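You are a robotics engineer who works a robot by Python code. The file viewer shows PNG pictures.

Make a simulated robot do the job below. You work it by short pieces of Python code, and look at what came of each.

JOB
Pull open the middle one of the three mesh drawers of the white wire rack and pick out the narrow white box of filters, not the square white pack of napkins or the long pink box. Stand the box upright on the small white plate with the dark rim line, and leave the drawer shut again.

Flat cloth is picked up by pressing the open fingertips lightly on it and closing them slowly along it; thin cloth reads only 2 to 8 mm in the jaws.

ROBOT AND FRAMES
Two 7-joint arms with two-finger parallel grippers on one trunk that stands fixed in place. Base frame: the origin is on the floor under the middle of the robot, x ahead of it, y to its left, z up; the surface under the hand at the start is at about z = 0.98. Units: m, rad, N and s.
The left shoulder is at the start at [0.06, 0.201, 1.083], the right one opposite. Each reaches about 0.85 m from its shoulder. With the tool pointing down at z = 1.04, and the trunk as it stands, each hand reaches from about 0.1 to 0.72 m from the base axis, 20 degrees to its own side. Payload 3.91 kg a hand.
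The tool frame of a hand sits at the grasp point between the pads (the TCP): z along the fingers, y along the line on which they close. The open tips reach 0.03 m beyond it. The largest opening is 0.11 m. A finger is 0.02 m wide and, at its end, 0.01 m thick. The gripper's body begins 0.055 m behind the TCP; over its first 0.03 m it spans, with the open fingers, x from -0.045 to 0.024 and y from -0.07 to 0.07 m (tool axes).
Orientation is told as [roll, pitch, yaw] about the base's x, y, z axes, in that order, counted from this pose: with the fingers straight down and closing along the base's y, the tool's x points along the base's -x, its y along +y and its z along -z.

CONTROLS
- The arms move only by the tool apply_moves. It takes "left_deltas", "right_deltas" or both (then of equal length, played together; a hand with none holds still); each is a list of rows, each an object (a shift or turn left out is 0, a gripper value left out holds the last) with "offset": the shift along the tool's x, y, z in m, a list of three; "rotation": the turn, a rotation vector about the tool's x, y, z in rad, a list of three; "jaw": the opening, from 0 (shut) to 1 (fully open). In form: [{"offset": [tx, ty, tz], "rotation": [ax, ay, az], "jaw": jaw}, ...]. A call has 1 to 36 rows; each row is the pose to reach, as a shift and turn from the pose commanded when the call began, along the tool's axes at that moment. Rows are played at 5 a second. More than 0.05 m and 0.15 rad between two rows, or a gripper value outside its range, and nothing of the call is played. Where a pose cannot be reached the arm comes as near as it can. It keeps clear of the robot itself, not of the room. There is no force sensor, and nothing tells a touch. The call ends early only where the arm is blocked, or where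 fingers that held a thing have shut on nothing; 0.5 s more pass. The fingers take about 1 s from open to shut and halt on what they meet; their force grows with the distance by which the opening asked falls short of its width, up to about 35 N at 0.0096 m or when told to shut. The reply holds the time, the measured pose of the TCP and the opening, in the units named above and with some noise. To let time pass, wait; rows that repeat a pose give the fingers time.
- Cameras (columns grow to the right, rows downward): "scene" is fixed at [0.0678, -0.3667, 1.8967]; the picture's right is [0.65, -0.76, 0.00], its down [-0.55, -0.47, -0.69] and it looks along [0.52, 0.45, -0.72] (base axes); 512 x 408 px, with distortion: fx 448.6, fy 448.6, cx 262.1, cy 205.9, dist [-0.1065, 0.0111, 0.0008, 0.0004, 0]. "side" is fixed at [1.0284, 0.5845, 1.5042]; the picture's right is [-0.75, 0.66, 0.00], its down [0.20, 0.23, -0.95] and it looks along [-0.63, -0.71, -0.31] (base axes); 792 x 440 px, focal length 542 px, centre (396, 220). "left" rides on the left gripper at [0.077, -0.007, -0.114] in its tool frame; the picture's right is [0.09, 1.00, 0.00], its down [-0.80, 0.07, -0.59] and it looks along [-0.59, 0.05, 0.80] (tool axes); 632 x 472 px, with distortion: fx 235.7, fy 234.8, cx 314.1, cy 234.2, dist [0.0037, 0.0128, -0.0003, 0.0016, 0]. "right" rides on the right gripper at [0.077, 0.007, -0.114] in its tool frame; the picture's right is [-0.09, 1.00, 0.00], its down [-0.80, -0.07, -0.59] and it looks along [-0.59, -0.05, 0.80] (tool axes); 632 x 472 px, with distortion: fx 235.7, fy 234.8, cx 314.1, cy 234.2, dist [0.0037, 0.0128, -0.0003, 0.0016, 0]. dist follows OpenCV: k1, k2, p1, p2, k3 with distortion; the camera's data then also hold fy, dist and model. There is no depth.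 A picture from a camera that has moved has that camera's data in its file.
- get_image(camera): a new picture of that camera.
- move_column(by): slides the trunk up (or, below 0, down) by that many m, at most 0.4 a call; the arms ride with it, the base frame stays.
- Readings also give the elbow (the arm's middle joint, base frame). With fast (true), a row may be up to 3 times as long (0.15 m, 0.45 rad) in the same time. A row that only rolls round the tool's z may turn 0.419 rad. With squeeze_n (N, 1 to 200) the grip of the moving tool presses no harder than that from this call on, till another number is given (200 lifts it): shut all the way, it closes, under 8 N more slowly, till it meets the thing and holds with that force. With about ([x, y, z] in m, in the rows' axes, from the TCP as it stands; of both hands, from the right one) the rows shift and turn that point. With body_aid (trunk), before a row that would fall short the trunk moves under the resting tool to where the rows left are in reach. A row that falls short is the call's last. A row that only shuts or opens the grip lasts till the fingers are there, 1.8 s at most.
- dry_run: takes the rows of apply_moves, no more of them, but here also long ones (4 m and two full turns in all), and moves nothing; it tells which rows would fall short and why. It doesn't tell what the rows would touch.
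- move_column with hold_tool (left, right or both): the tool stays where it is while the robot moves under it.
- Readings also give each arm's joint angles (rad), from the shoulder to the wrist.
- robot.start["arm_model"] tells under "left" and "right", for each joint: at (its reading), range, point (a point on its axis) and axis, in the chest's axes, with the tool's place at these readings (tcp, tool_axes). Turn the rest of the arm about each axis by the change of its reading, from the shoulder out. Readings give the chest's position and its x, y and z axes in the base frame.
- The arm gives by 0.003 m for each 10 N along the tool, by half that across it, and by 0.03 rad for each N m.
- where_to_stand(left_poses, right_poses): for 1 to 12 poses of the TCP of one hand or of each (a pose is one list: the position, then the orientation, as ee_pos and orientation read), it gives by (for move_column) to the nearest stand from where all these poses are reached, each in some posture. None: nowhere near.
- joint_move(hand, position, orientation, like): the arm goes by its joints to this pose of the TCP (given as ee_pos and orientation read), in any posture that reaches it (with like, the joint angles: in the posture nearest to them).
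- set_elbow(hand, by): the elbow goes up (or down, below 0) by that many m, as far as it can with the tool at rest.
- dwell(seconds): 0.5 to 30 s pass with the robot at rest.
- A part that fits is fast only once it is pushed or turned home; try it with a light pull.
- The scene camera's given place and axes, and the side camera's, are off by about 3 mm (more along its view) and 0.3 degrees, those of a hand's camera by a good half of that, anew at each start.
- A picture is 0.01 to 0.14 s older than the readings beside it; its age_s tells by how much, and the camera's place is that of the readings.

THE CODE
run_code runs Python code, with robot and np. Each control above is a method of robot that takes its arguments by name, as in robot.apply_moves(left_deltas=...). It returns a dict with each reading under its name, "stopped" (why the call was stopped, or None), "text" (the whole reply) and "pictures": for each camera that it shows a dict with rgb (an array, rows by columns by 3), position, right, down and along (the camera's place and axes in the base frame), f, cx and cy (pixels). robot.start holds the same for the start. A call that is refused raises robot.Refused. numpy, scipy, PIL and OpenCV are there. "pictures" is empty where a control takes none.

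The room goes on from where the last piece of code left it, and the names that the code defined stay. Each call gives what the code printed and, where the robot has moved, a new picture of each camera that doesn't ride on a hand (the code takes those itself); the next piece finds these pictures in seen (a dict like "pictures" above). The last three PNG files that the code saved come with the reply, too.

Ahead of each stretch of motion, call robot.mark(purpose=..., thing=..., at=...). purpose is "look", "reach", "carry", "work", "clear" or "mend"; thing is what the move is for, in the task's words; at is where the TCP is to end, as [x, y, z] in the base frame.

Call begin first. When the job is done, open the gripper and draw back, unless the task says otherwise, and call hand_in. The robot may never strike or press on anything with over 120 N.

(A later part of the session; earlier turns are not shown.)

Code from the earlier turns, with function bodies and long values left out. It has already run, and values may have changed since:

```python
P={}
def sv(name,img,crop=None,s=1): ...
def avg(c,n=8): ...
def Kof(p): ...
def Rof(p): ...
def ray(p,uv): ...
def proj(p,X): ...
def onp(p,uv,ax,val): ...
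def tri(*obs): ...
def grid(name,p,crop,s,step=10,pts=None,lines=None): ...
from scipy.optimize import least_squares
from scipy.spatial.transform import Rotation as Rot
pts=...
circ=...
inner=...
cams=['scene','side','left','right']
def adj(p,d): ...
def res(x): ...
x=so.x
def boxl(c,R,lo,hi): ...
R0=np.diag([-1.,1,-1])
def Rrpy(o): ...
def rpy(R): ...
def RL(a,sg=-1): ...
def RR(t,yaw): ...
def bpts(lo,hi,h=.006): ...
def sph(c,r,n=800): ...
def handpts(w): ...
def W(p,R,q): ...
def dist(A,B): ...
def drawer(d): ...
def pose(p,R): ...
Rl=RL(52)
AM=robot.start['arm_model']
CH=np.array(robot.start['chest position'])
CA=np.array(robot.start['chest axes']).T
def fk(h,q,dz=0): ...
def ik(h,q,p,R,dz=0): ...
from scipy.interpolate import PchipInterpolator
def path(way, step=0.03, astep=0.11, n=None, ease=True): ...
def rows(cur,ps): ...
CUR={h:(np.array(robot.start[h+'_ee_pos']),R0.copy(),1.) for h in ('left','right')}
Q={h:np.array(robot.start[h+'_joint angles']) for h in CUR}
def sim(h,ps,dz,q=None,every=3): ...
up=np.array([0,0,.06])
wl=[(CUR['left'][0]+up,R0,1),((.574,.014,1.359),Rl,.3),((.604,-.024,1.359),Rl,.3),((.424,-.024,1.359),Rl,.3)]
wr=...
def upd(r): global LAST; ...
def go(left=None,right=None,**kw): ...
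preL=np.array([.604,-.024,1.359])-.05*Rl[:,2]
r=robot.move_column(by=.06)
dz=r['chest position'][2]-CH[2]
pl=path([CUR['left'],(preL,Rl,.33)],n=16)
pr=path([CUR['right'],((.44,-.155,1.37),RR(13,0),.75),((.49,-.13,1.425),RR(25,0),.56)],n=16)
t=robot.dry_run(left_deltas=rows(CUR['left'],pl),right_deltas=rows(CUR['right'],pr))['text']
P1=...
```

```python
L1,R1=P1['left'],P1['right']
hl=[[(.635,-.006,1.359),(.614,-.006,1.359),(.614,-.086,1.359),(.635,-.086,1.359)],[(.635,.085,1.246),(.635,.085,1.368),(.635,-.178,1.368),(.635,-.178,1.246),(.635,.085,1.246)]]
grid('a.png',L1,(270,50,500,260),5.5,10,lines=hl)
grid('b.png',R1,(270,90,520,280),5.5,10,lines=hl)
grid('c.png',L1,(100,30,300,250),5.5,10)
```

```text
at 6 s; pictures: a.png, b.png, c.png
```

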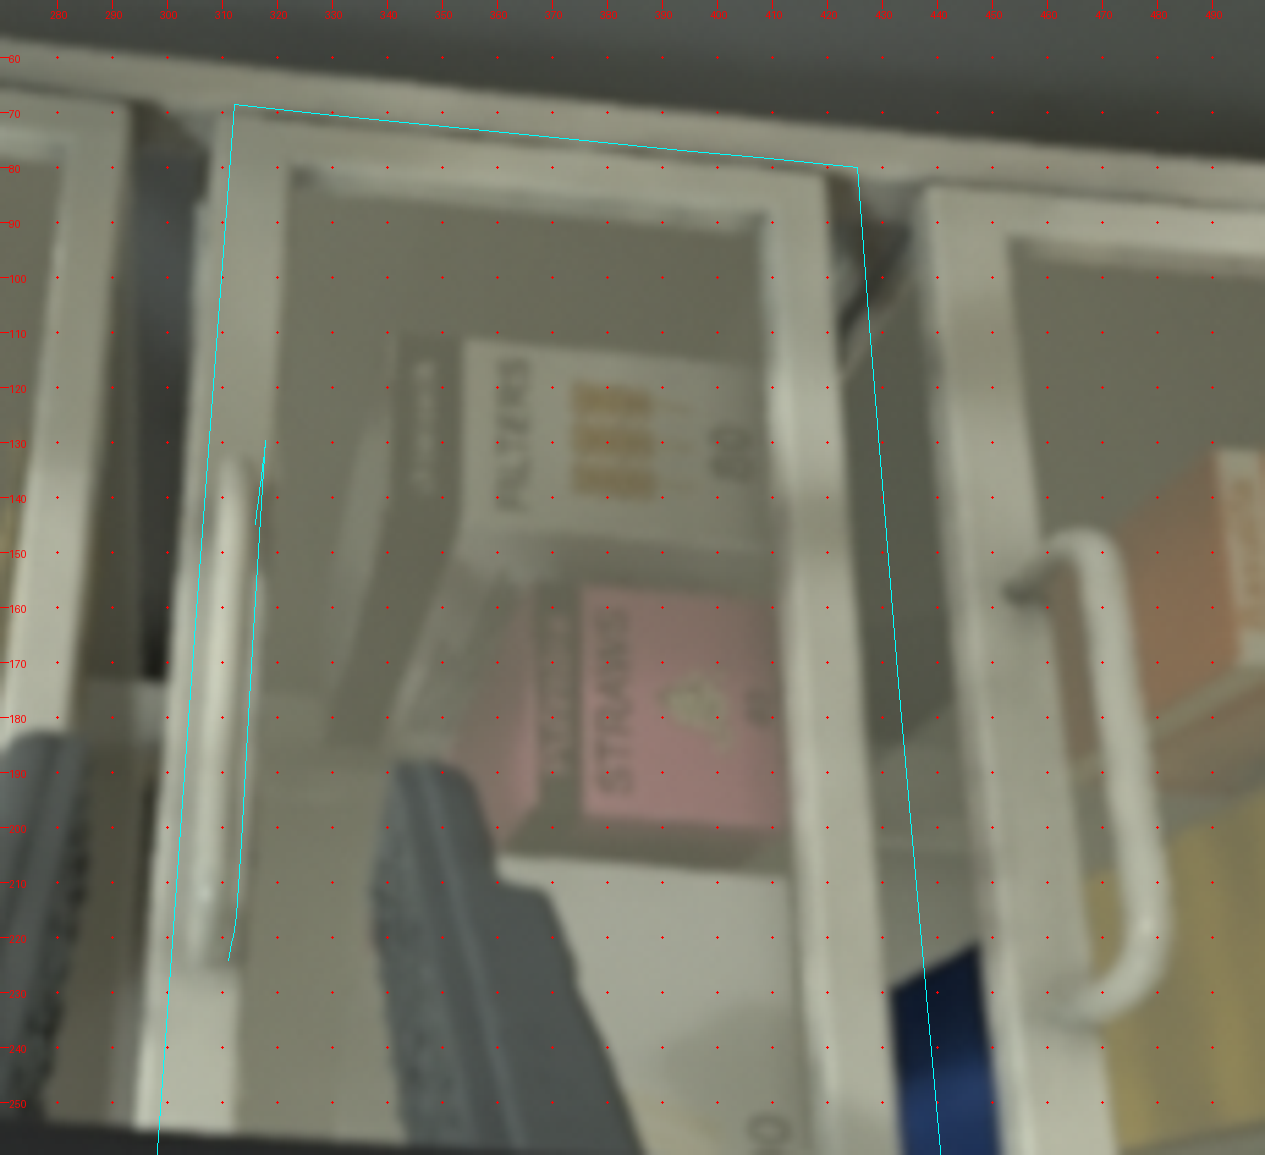

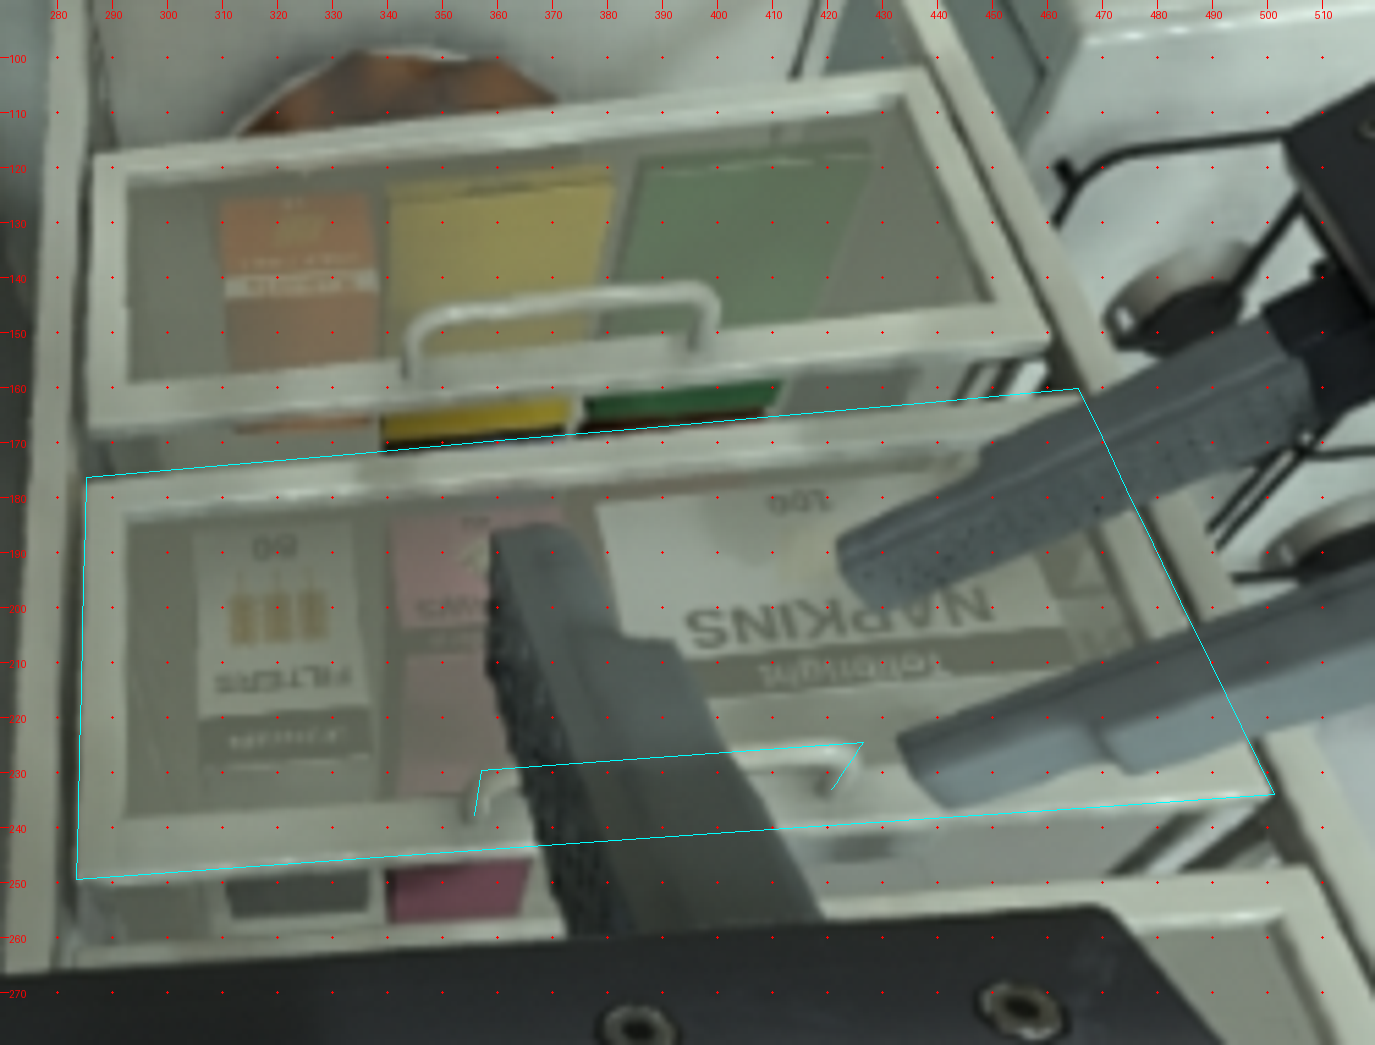

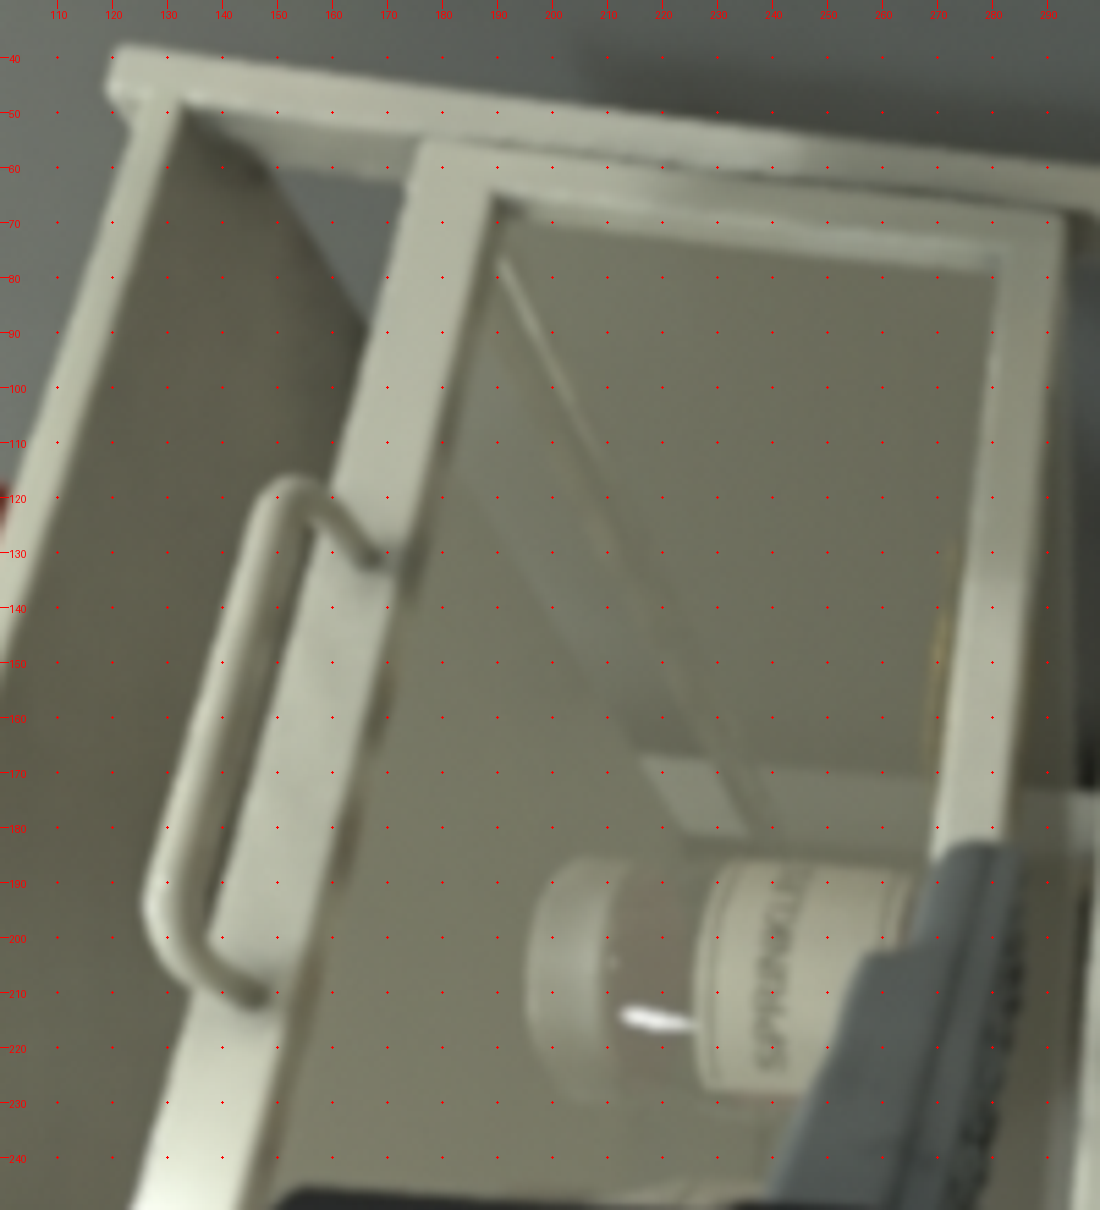

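```python
def adjc(p,d):
    M=Rof(p).T; return adj(p,np.r_[M@d[:3],M@d[3:]])
V=dict(scene=(P['scene'],0),side=(P['side'],1),left=(P['left'],2),right=(P['right'],3),L1=(P1['left'],2),R1=(P1['right'],3))
pts['d1BL']['R1']=(437.3,102); pts['d1TL']['R1']=(460.5,151.5); pts['d1TLi']['R1']=(450.5,144.3)
pts['d1TR'].update(R1=(285.5,167.3),L1=(438.5,83.3)); pts['d2BR'].update(R1=(285.3,176.5),L1=(419.5,81.5))
pts['d2TR']=dict(scene=(391.7,186.3),R1=(283.5,249),L1=(308.8,70))
pts['d2TRi']=dict(scene=(385,190.7),R1=(291.7,238.3),L1=(322,79.5))
pts['d1TRi']=dict(R1=(292.7,159.5),L1=(452.3,92.3))
pts['d2TL']=dict(scene=(274.5,126.5),R1=(501,234))
pts['d3BR']=dict(scene=(394.5,179.7),R1=(283,262),L1=(293.3,68.5))
pts['d3BL']=dict(scene=(274.5,118.5),R1=(507.5,247.5))
pts['d3TR']=dict(scene=(410.5,121),L1=(176.3,55))
pts['d3TRi']=dict(scene=(402.5,126.3),L1=(189,64.3))
pts['fR']=dict(scene=(377.7,194.8),R1=(305.5,220.3),L1=(354,111))
pts['fL']=dict(scene=(357.7,184.5),R1=(337,217.7),L1=(353.6,145))
pts['h1L']=dict(scene=(305,201),R1=(396,152),L1=(461,232))
pts['h1R']=dict(scene=(336,219.5),R1=(344.7,157.5),L1=(454.5,157))
names=list(pts)
bars=[('scene',(315,159.3),0),('scene',(330,167.3),0),('R1',(410,227.3),0),('L1',(309.5,180),0),('L1',(308,205),0),('L1',(311.5,150),0),
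('scene',(310,213.2),-1),('scene',(320,218.5),-1),('R1',(370,144.3),-1),('L1',(473.7,180),-1),('L1',(477,205),-1),('L1',(140.3,160),1),('L1',(134.3,180),1)]
def res(x):
    C={c:adjc(p,x[6*i:6*i+6]) for c,(p,i) in V.items()}; r=[]
    for i,c in enumerate(cams):
        k=1 if i<2 else .6
        r+=list(x[6*i:6*i+3]/(np.array([.003,.003,.006])*k))+list(x[6*i+3:6*i+6]/(.005*k))
    for j,n in enumerate(names):
        for c,uv in pts[n].items(): r+=list((proj(C[c],x[33+3*j:36+3*j])[0]-uv)/.7)
    for cc,z,rad,sg in [(circ,x[26],x[27],.0008),(inner,x[28],x[29],.002)]:
        for c in cc:
            for uv in cc[c]: r.append((np.linalg.norm(onp(C[c],uv,2,z)[:2]-x[24:26])-rad)/sg)
    for c,uv,k in bars:
        o,v=ray(C[c],uv); n=np.cross(v,[0,1,0]); n/=np.linalg.norm(n); r.append(n@(np.array([x[30],0,x[31]+k*x[32]])-o)/.0007)
    return r
x0=np.r_[np.zeros(24),x[24:30],.614,1.36,.14,np.concatenate([tri(*[(V[c][0],uv) for c,uv in pts[n].items()])[0] for n in names])]
so=least_squares(res,x0,loss='soft_l1'); x=so.x
print(so.cost,x[:24].reshape(4,6)); print('plate',x[24:30],'bar',x[30:33])
for j,n in enumerate(names): print(n,x[33+3*j:36+3*j])
ADJ={c:x[6*i:6*i+6].copy() for i,c in enumerate(cams)}
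def cam(c,n=4): return adjc(avg(c,n),ADJ[c])
def tipl(p,R,w): return boxl(p,R,(-.01,w/2,0),(.01,w/2+.01,.03))+boxl(p,R,(-.01,-w/2-.01,0),(.01,-w/2,.03))
tl_=tipl(LAST['left_ee_pos'],Rrpy(LAST['left_orientation']),.0354)+tipl(LAST['right_ee_pos'],Rrpy(LAST['right_orientation']),.062)
grid('a.png',adjc(L1,ADJ['left']),(230,150,400,270),6,10,lines=tl_[:24])
grid('b.png',adjc(R1,ADJ['right']),(210,150,520,280),4,10,lines=tl_)
```

```text
39.18366694858511 [[-0.0002 -0.0005 -0.0059  0.0044  0.0031 -0.0018]
 [ 0.0022  0.0004 -0.0037  0.0029  0.0004  0.0011]
 [ 0.002   0.002  -0.0021 -0.0019  0.0002 -0.0003]
 [-0.      0.0023 -0.0011  0.0001  0.0026  0.0017]]
plate [ 0.4561 -0.0297  0.9955  0.0842  0.9843  0.0524] bar [0.619  1.3602 0.1435]
tNL [0.3493 0.1108 0.9771]
tNR [ 0.35   -0.2434  0.9791]
napTFL [0.6566 0.0708 1.3196]
napBFL [0.658  0.0741 1.2522]
napTFR [ 0.6594 -0.0369  1.3209]
green [0.6591 0.077  1.1185]
d1BL [0.6402 0.0891 1.1038]
d1TL [0.6388 0.0884 1.2261]
d1TLi [0.6372 0.0772 1.2123]
d1TR [ 0.638  -0.1772  1.227 ]
d2BR [ 0.6377 -0.1773  1.2481]
d2TR [ 0.6379 -0.1777  1.3693]
d2TRi [ 0.6382 -0.1675  1.3543]
d1TRi [ 0.6374 -0.166   1.2128]
d2TL [0.6385 0.0878 1.3696]
d3BR [ 0.6389 -0.1786  1.3861]
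d3BL [0.641  0.0897 1.3866]
d3TR [ 0.6387 -0.1782  1.5073]
d3TRi [ 0.6384 -0.1681  1.4927]
fR [ 0.6584 -0.15    1.3153]
fL [ 0.6583 -0.105   1.3151]
h1L [ 0.6342 -0.0064  1.2221]
h1R [ 0.636  -0.0845  1.2193]
at 6 s; pictures: a.png, b.png
```

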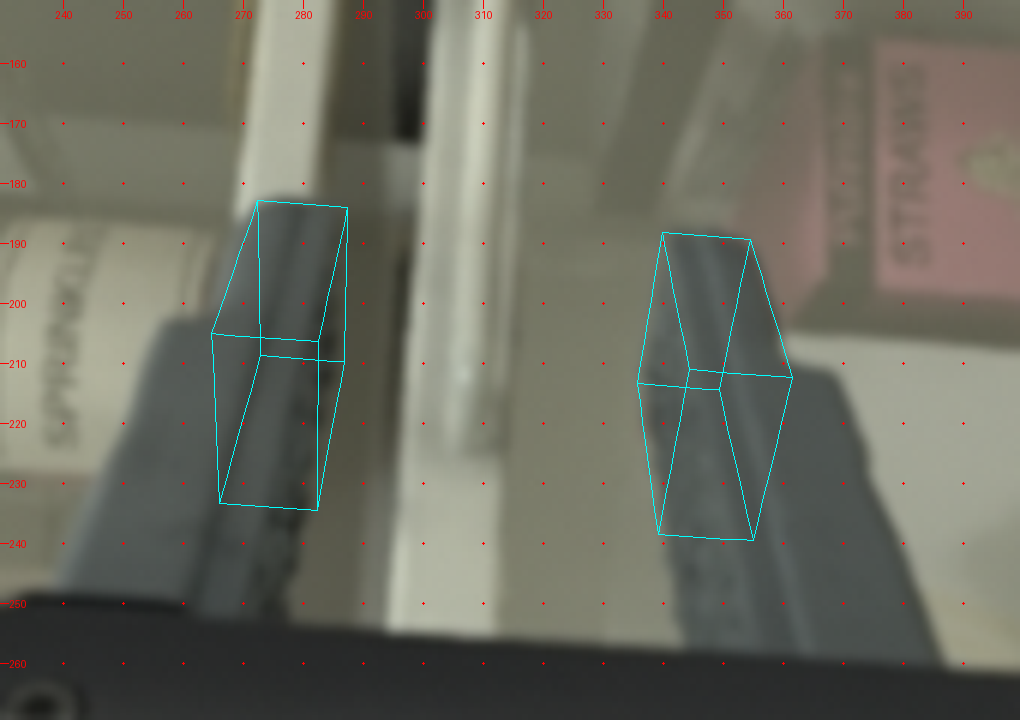

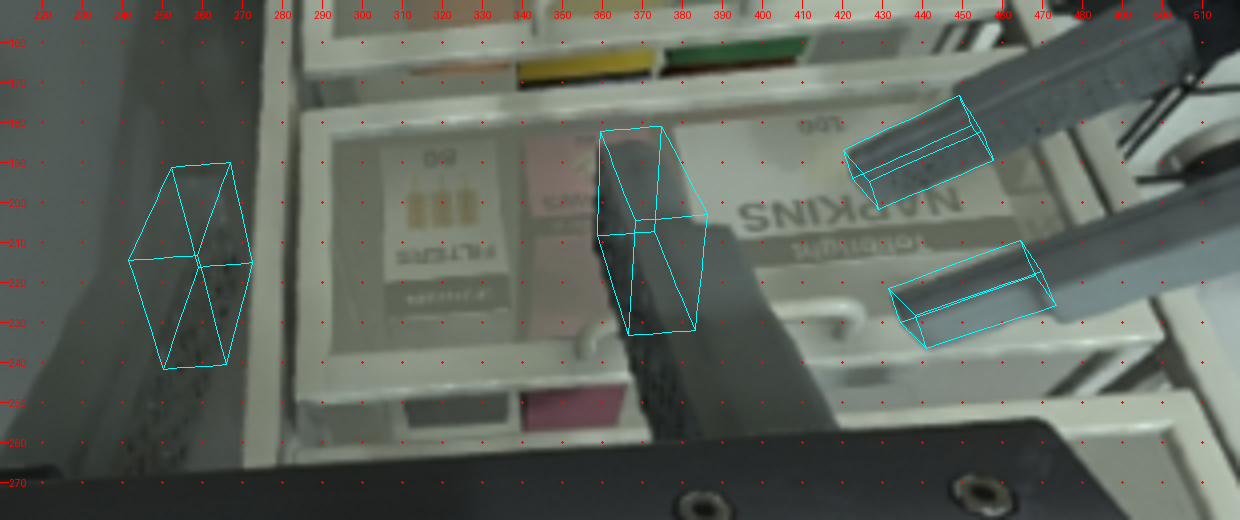

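```python
gL=np.array([.608,-.024,1.3607])
pl=path([CUR['left'],(gL,Rl,.28)],n=5)+[(gL,Rl,0.)]
pull=path([(gL,Rl,0),(gL-[.18,0,0],Rl,0)],n=12)
t=robot.dry_run(left_deltas=rows(CUR['left'],pl+pull))['text']; print(t)
if t.startswith('every'):
    robot.mark(purpose='reach',thing='middle mesh drawer handle',at=gL.tolist())
    go(pl,squeeze_n=25)
    L2,R2=cam('left'),cam('right')
    sv('a.png',L2,(160,50,480,280),4); sv('b.png',R2,(260,90,560,290),4)
```

```text
every row is in reach
t: 9.4
left_ee_pos: [0.6077, -0.0252, 1.3611]
left_orientation: [-1.567, 0.002, 0.665]
left_grip_width: 0.006
left_joint angles: [2.117, -0.744, 1.972, 1.499, 2.066, 1.038, -0.309]
left_elbow: [0.1783, 0.1035, 1.4432]
right_ee_pos: [0.4875, -0.1293, 1.4256]
right_orientation: [0.001, -0.436, -0.003]
right_grip_width: 0.062
right_joint angles: [-0.478, 0.34, 0.194, 0.916, -0.597, 1.689, 0.443]
right_elbow: [0.1655, -0.2613, 1.4596]
left joints allow a turn about the tool's z of: [3.142, -3.316]
trunk travel left (down, up): [-0.587, 0.003]
chest position: [0.0026, -0.0009, 1.1438]
chest axes: [[1.0, 0.0, -0.002], [0.0, 1.0, 0.0005], [0.002, -0.0005, 1.0]]
stopped: None
at 9 s; pictures: scene, side, a.png, b.png
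```

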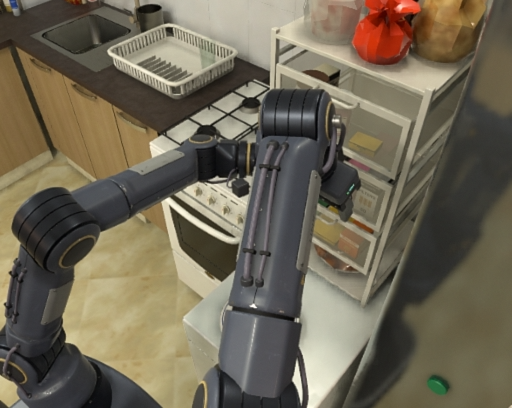

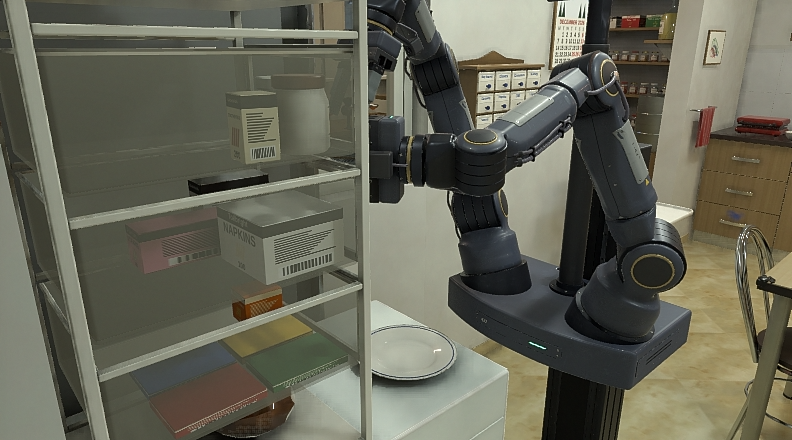

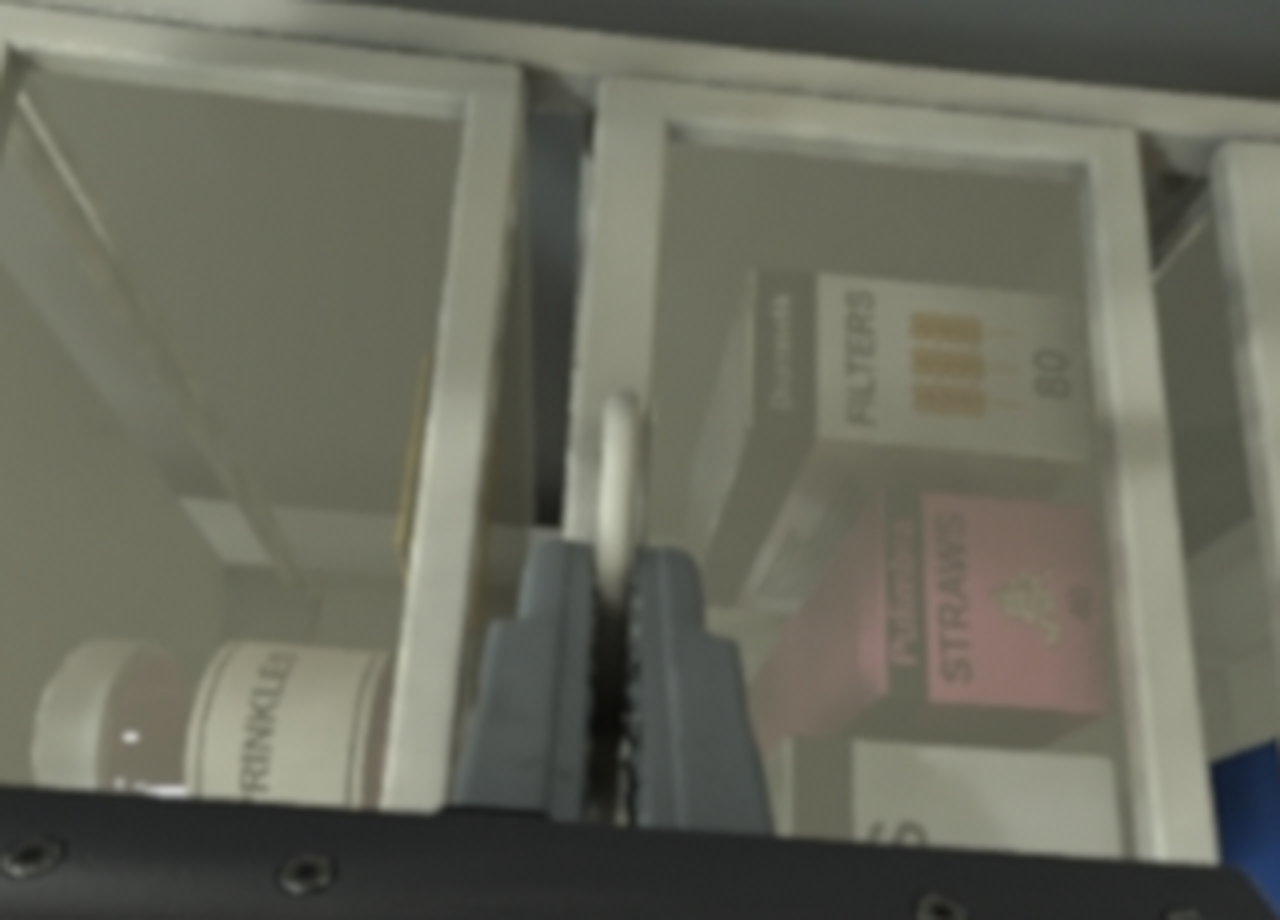

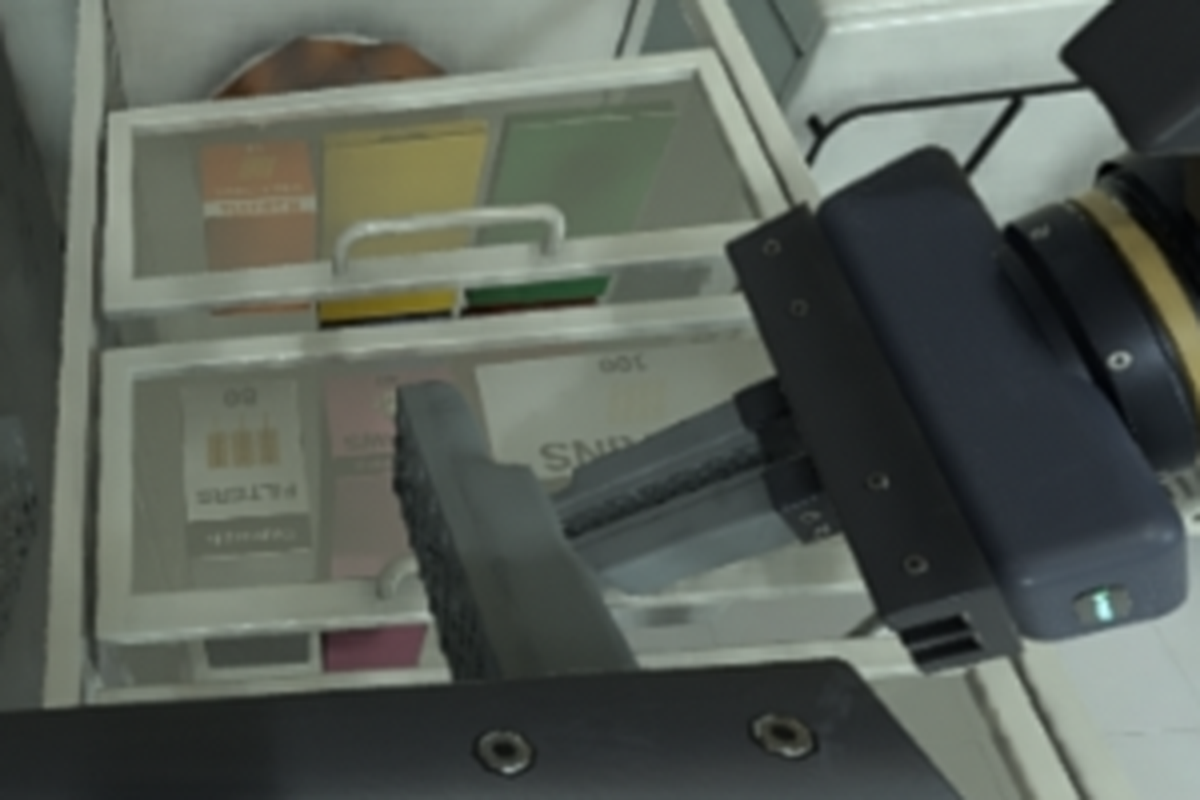

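```python
S2,D2=cam('scene'),cam('side')
robot.mark(purpose='work',thing='middle mesh drawer',at=(gL-[.18,0,0]).tolist())
u=np.arange(1,15)/14; u=(1-np.cos(np.pi*u))/2
go([(gL-[.18*k,0,0],Rl,0.) for k in u])
L3,R3=cam('left'),cam('right'); S3,D3=cam('scene'),cam('side')
sv('a.png',L3,None,2); sv('b.png',R3,None,2)
```

```text
t: 12.5
left_ee_pos: [0.4252, -0.0255, 1.361]
left_orientation: [-1.568, 0.003, 0.668]
left_grip_width: 0.006
left_joint angles: [1.18, -0.344, 1.468, 2.086, 2.039, 0.731, -0.588]
left_elbow: [0.0176, 0.2116, 1.4796]
right_ee_pos: [0.4867, -0.1292, 1.4249]
right_orientation: [0.003, -0.436, -0.003]
right_grip_width: 0.062
right_joint angles: [-0.476, 0.344, 0.194, 0.911, -0.597, 1.691, 0.443]
right_elbow: [0.161, -0.2593, 1.4594]
left joints allow a turn about the tool's z of: [1.396, -3.84]
trunk travel left (down, up): [-0.587, 0.003]
chest position: [0.0021, -0.0019, 1.1428]
chest axes: [[1.0, 0.0, -0.0014], [0.0, 1.0, 0.0009], [0.0014, -0.0009, 1.0]]
stopped: None
at 13 s; pictures: scene, side, a.png, b.png
```

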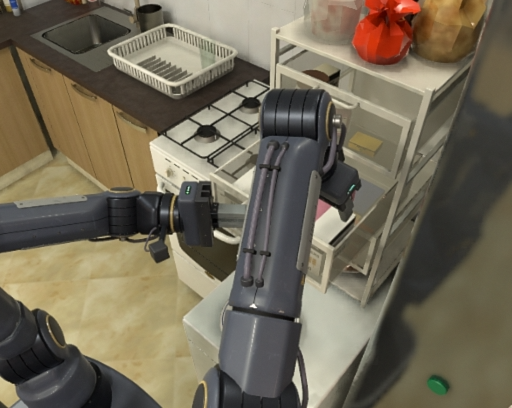

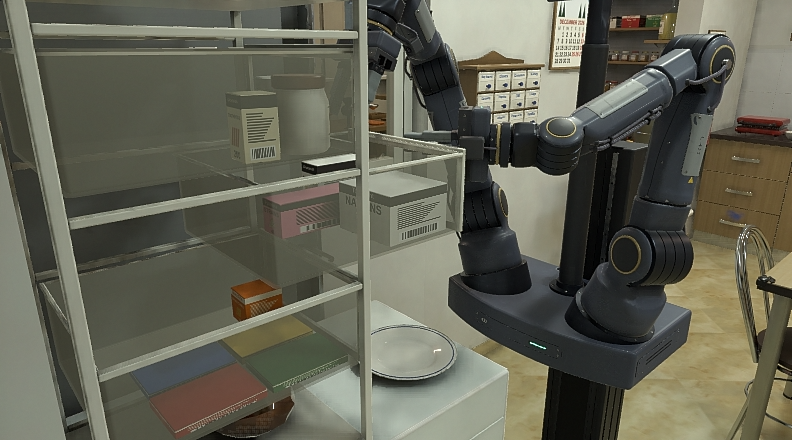

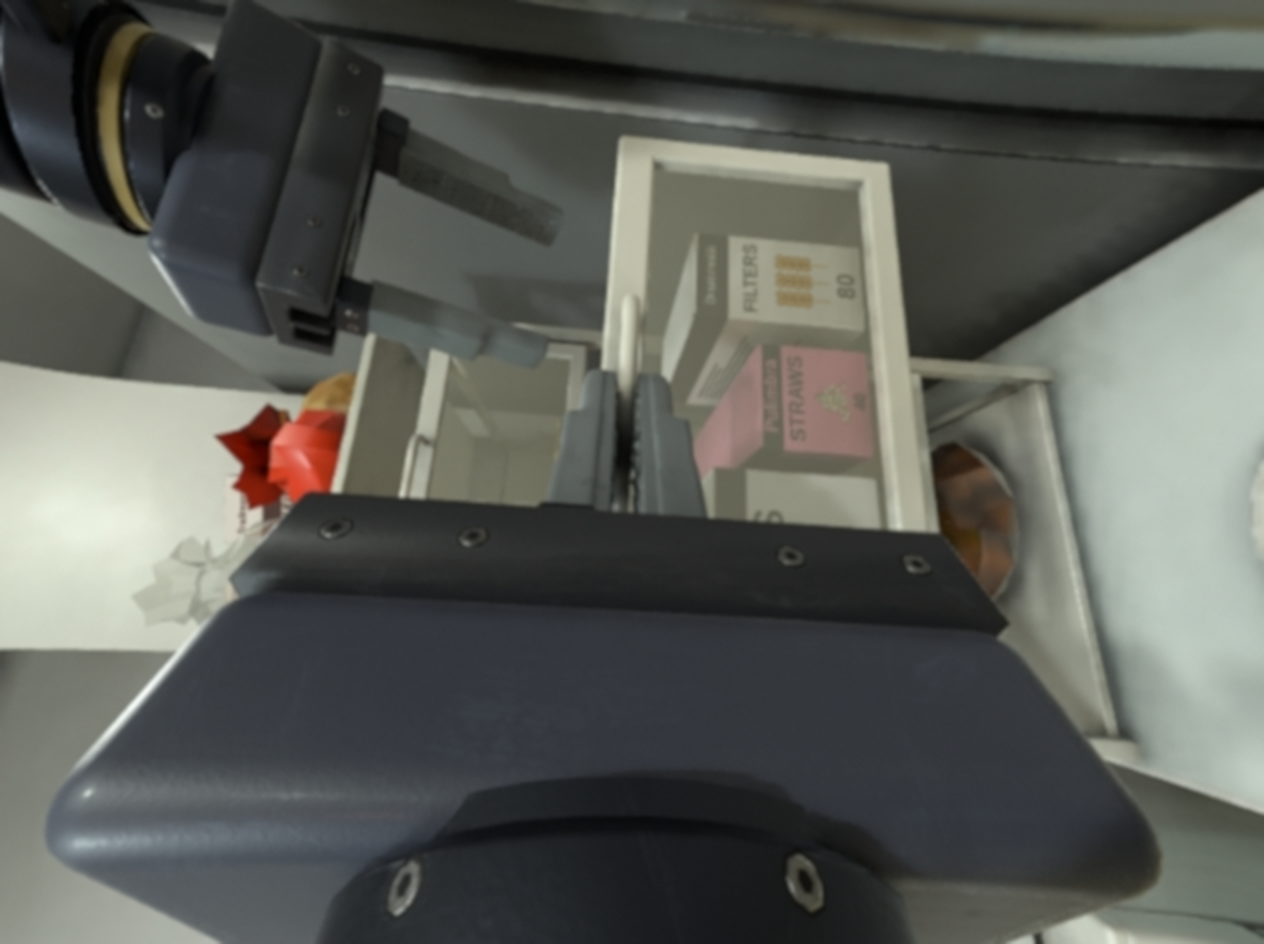

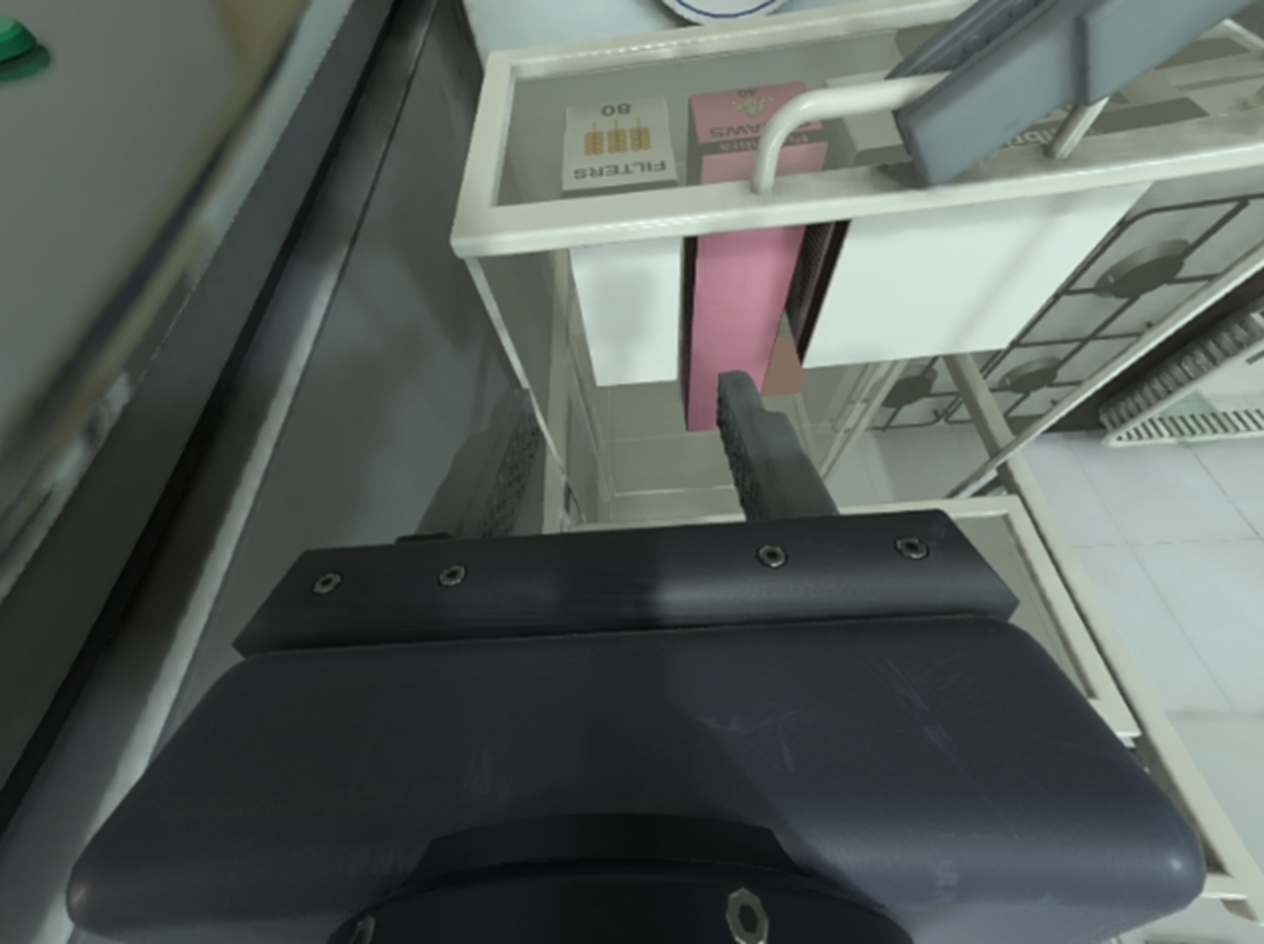

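```python
I3=np.eye(3)
ln=boxl((0,0,0),I3,(.476,-.150,1.251),(.578,-.105,1.330))+boxl((0,0,0),I3,(.476,-.096,1.251),(.676,-.046,1.301))
grid('a.png',R3,(215,15,435,260),5,10,lines=ln)
grid('b.png',L3,(290,60,470,250),6,10,lines=ln)
grid('c.png',S3,(290,160,410,300),8,10,lines=ln)
```

```text
at 13 s; pictures: a.png, b.png, c.png
```

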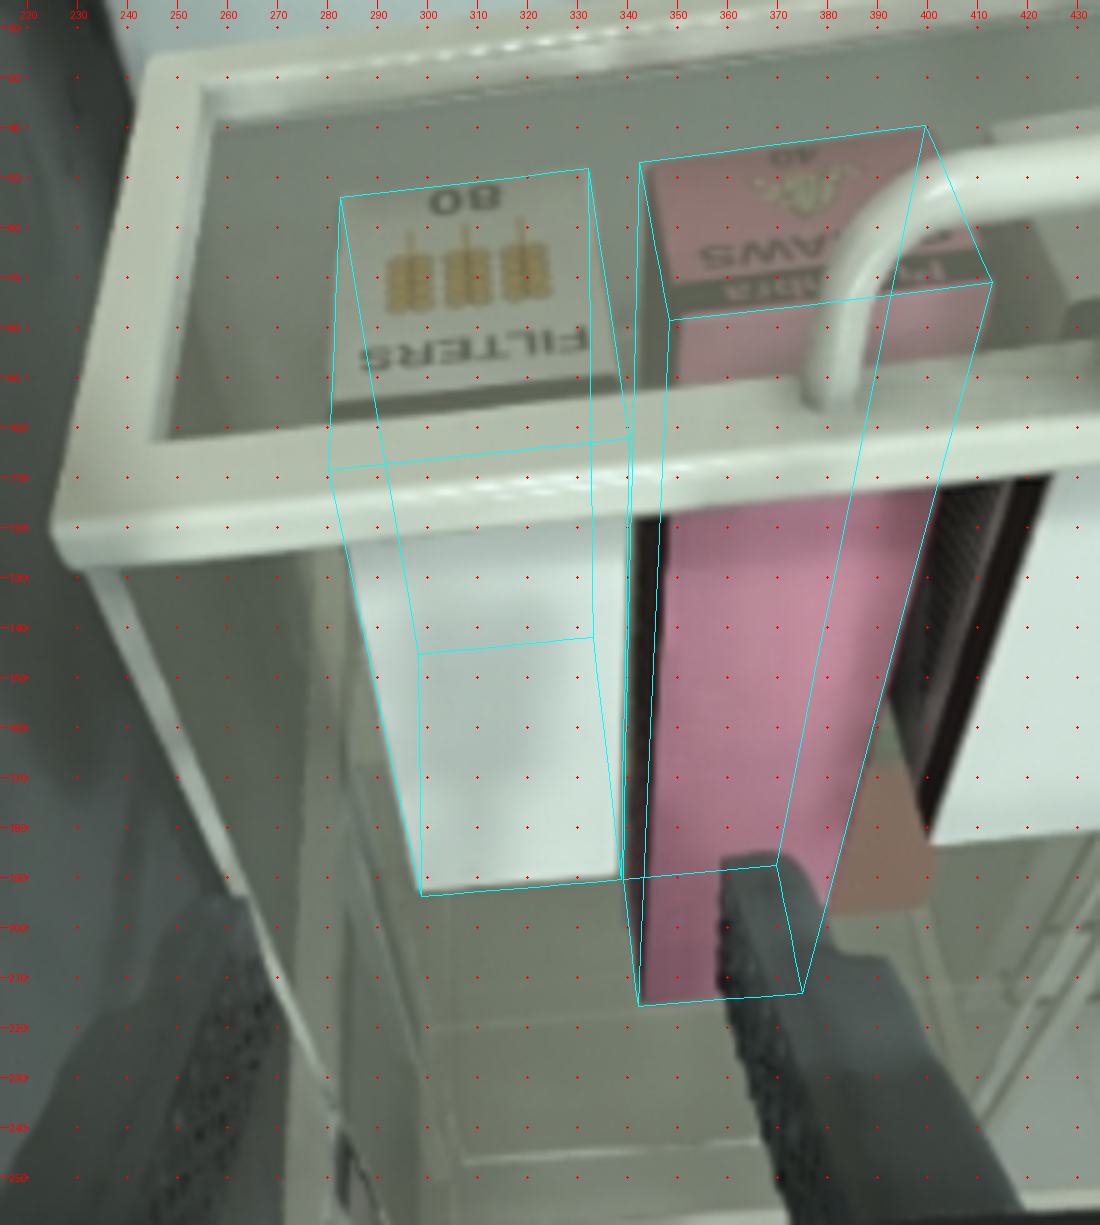

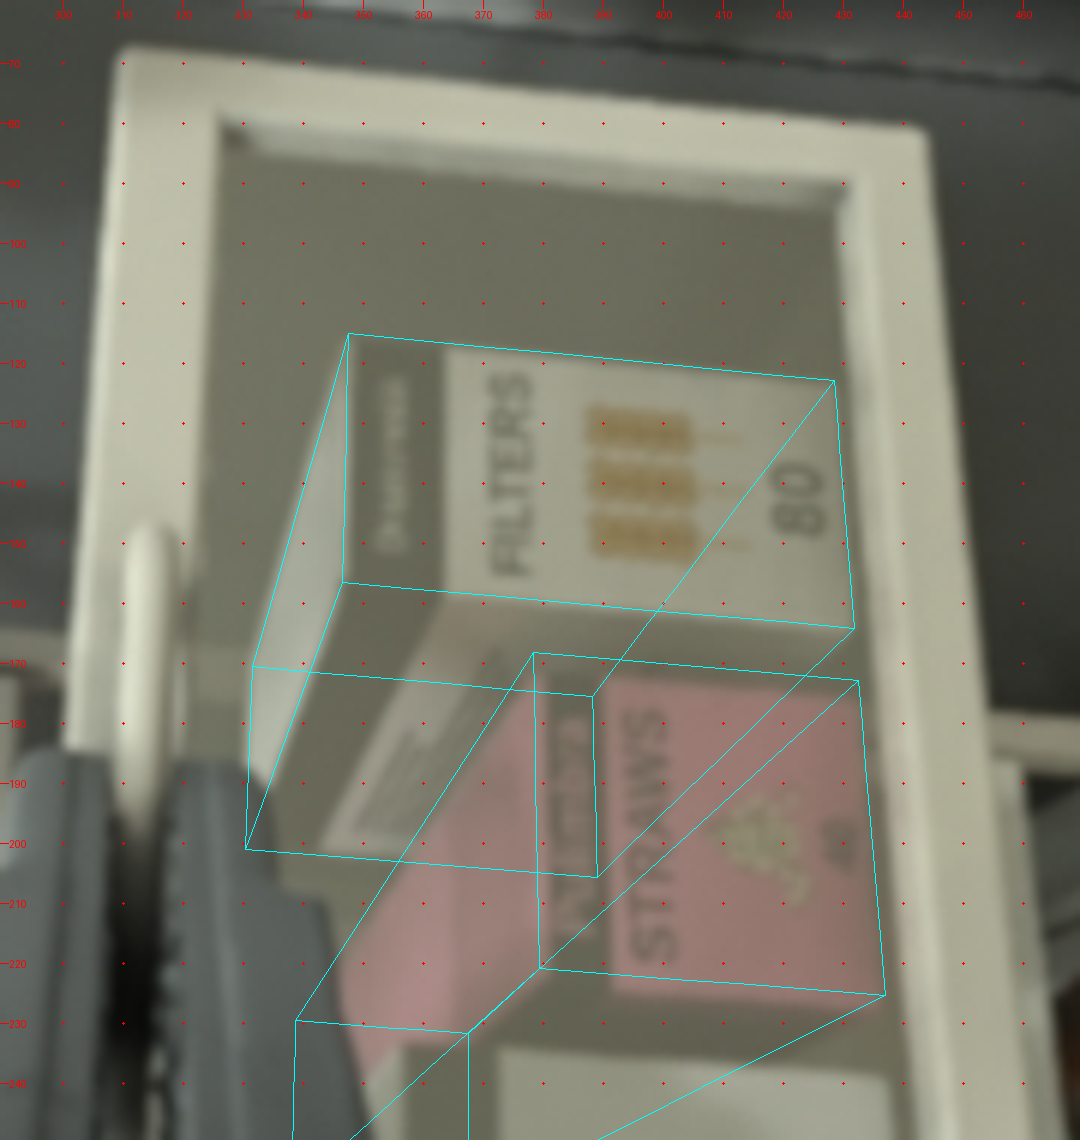

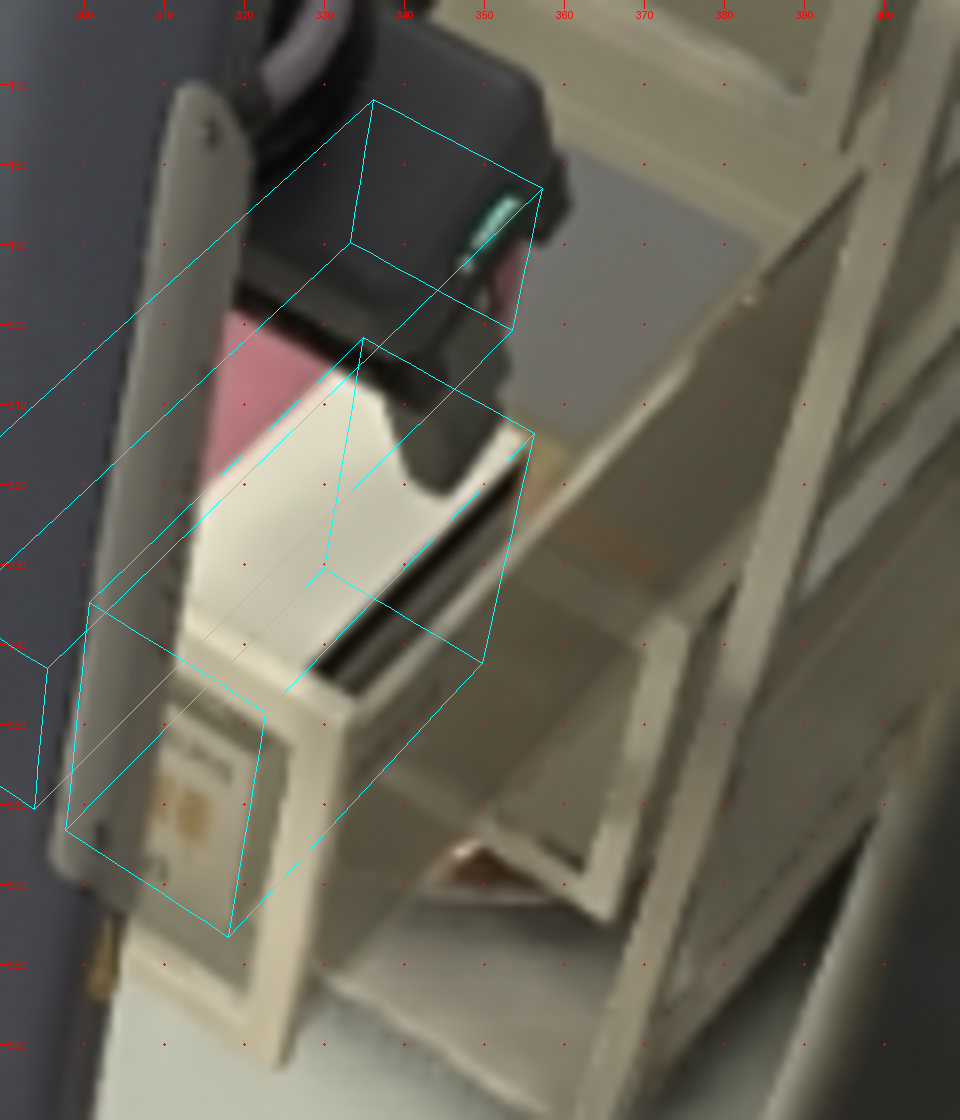

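```python
print('rim',[onp(R3,uv,2,1.368) for uv in [(238,128),(231.5,129),(263.5,190)]])
Rg=RR(25,0); gR=np.array([.520,-.127,1.335])
err=np.array(LAST['right_ee_pos'])-CUR['right'][0]; print('err',err)
c=gR-err*[.6,.6,0]
pr=path([CUR['right'],(c+[-.008,0,.04],Rg,.51),(c,Rg,.51)],n=7)
t=robot.dry_run(right_deltas=rows(CUR['right'],pr))['text']; print(t)
if t.startswith('every'):
    robot.mark(purpose='reach',thing='narrow white box of filters',at=gR.tolist())
    go(right=pr)
    L4,R4=cam('left'),cam('right')
    sv('a.png',L4,(160,30,480,280),4); grid('b.png',R4,(160,0,480,280),4,50,lines=ln[:12])
```

```text
rim [array([ 0.4615, -0.1725,  1.368 ]), array([ 0.4617, -0.1767,  1.368 ]), array([ 0.5217, -0.1728,  1.368 ])]
err [-0.0033  0.0008 -0.0001]
every row is in reach
t: 14.9
left_ee_pos: [0.4249, -0.0255, 1.361]
left_orientation: [-1.568, 0.003, 0.667]
left_grip_width: 0.006
left_joint angles: [1.18, -0.344, 1.468, 2.086, 2.037, 0.731, -0.588]
left_elbow: [0.0151, 0.2108, 1.4764]
right_ee_pos: [0.5197, -0.1273, 1.3372]
right_orientation: [0.003, -0.433, -0.003]
right_grip_width: 0.0561
right_joint angles: [-0.382, 0.342, 0.166, 1.189, -0.564, 1.403, 0.492]
right_elbow: [0.1647, -0.27, 1.4571]
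right joints allow a turn about the tool's z of: [2.618, -3.665]
trunk travel left (down, up): [-0.587, 0.003]
chest position: [0.002, -0.0019, 1.1428]
chest axes: [[1.0, 0.0, -0.0013], [0.0, 1.0, 0.0008], [0.0013, -0.0008, 1.0]]
stopped: None
at 15 s; pictures: scene, side, a.png, b.png
```

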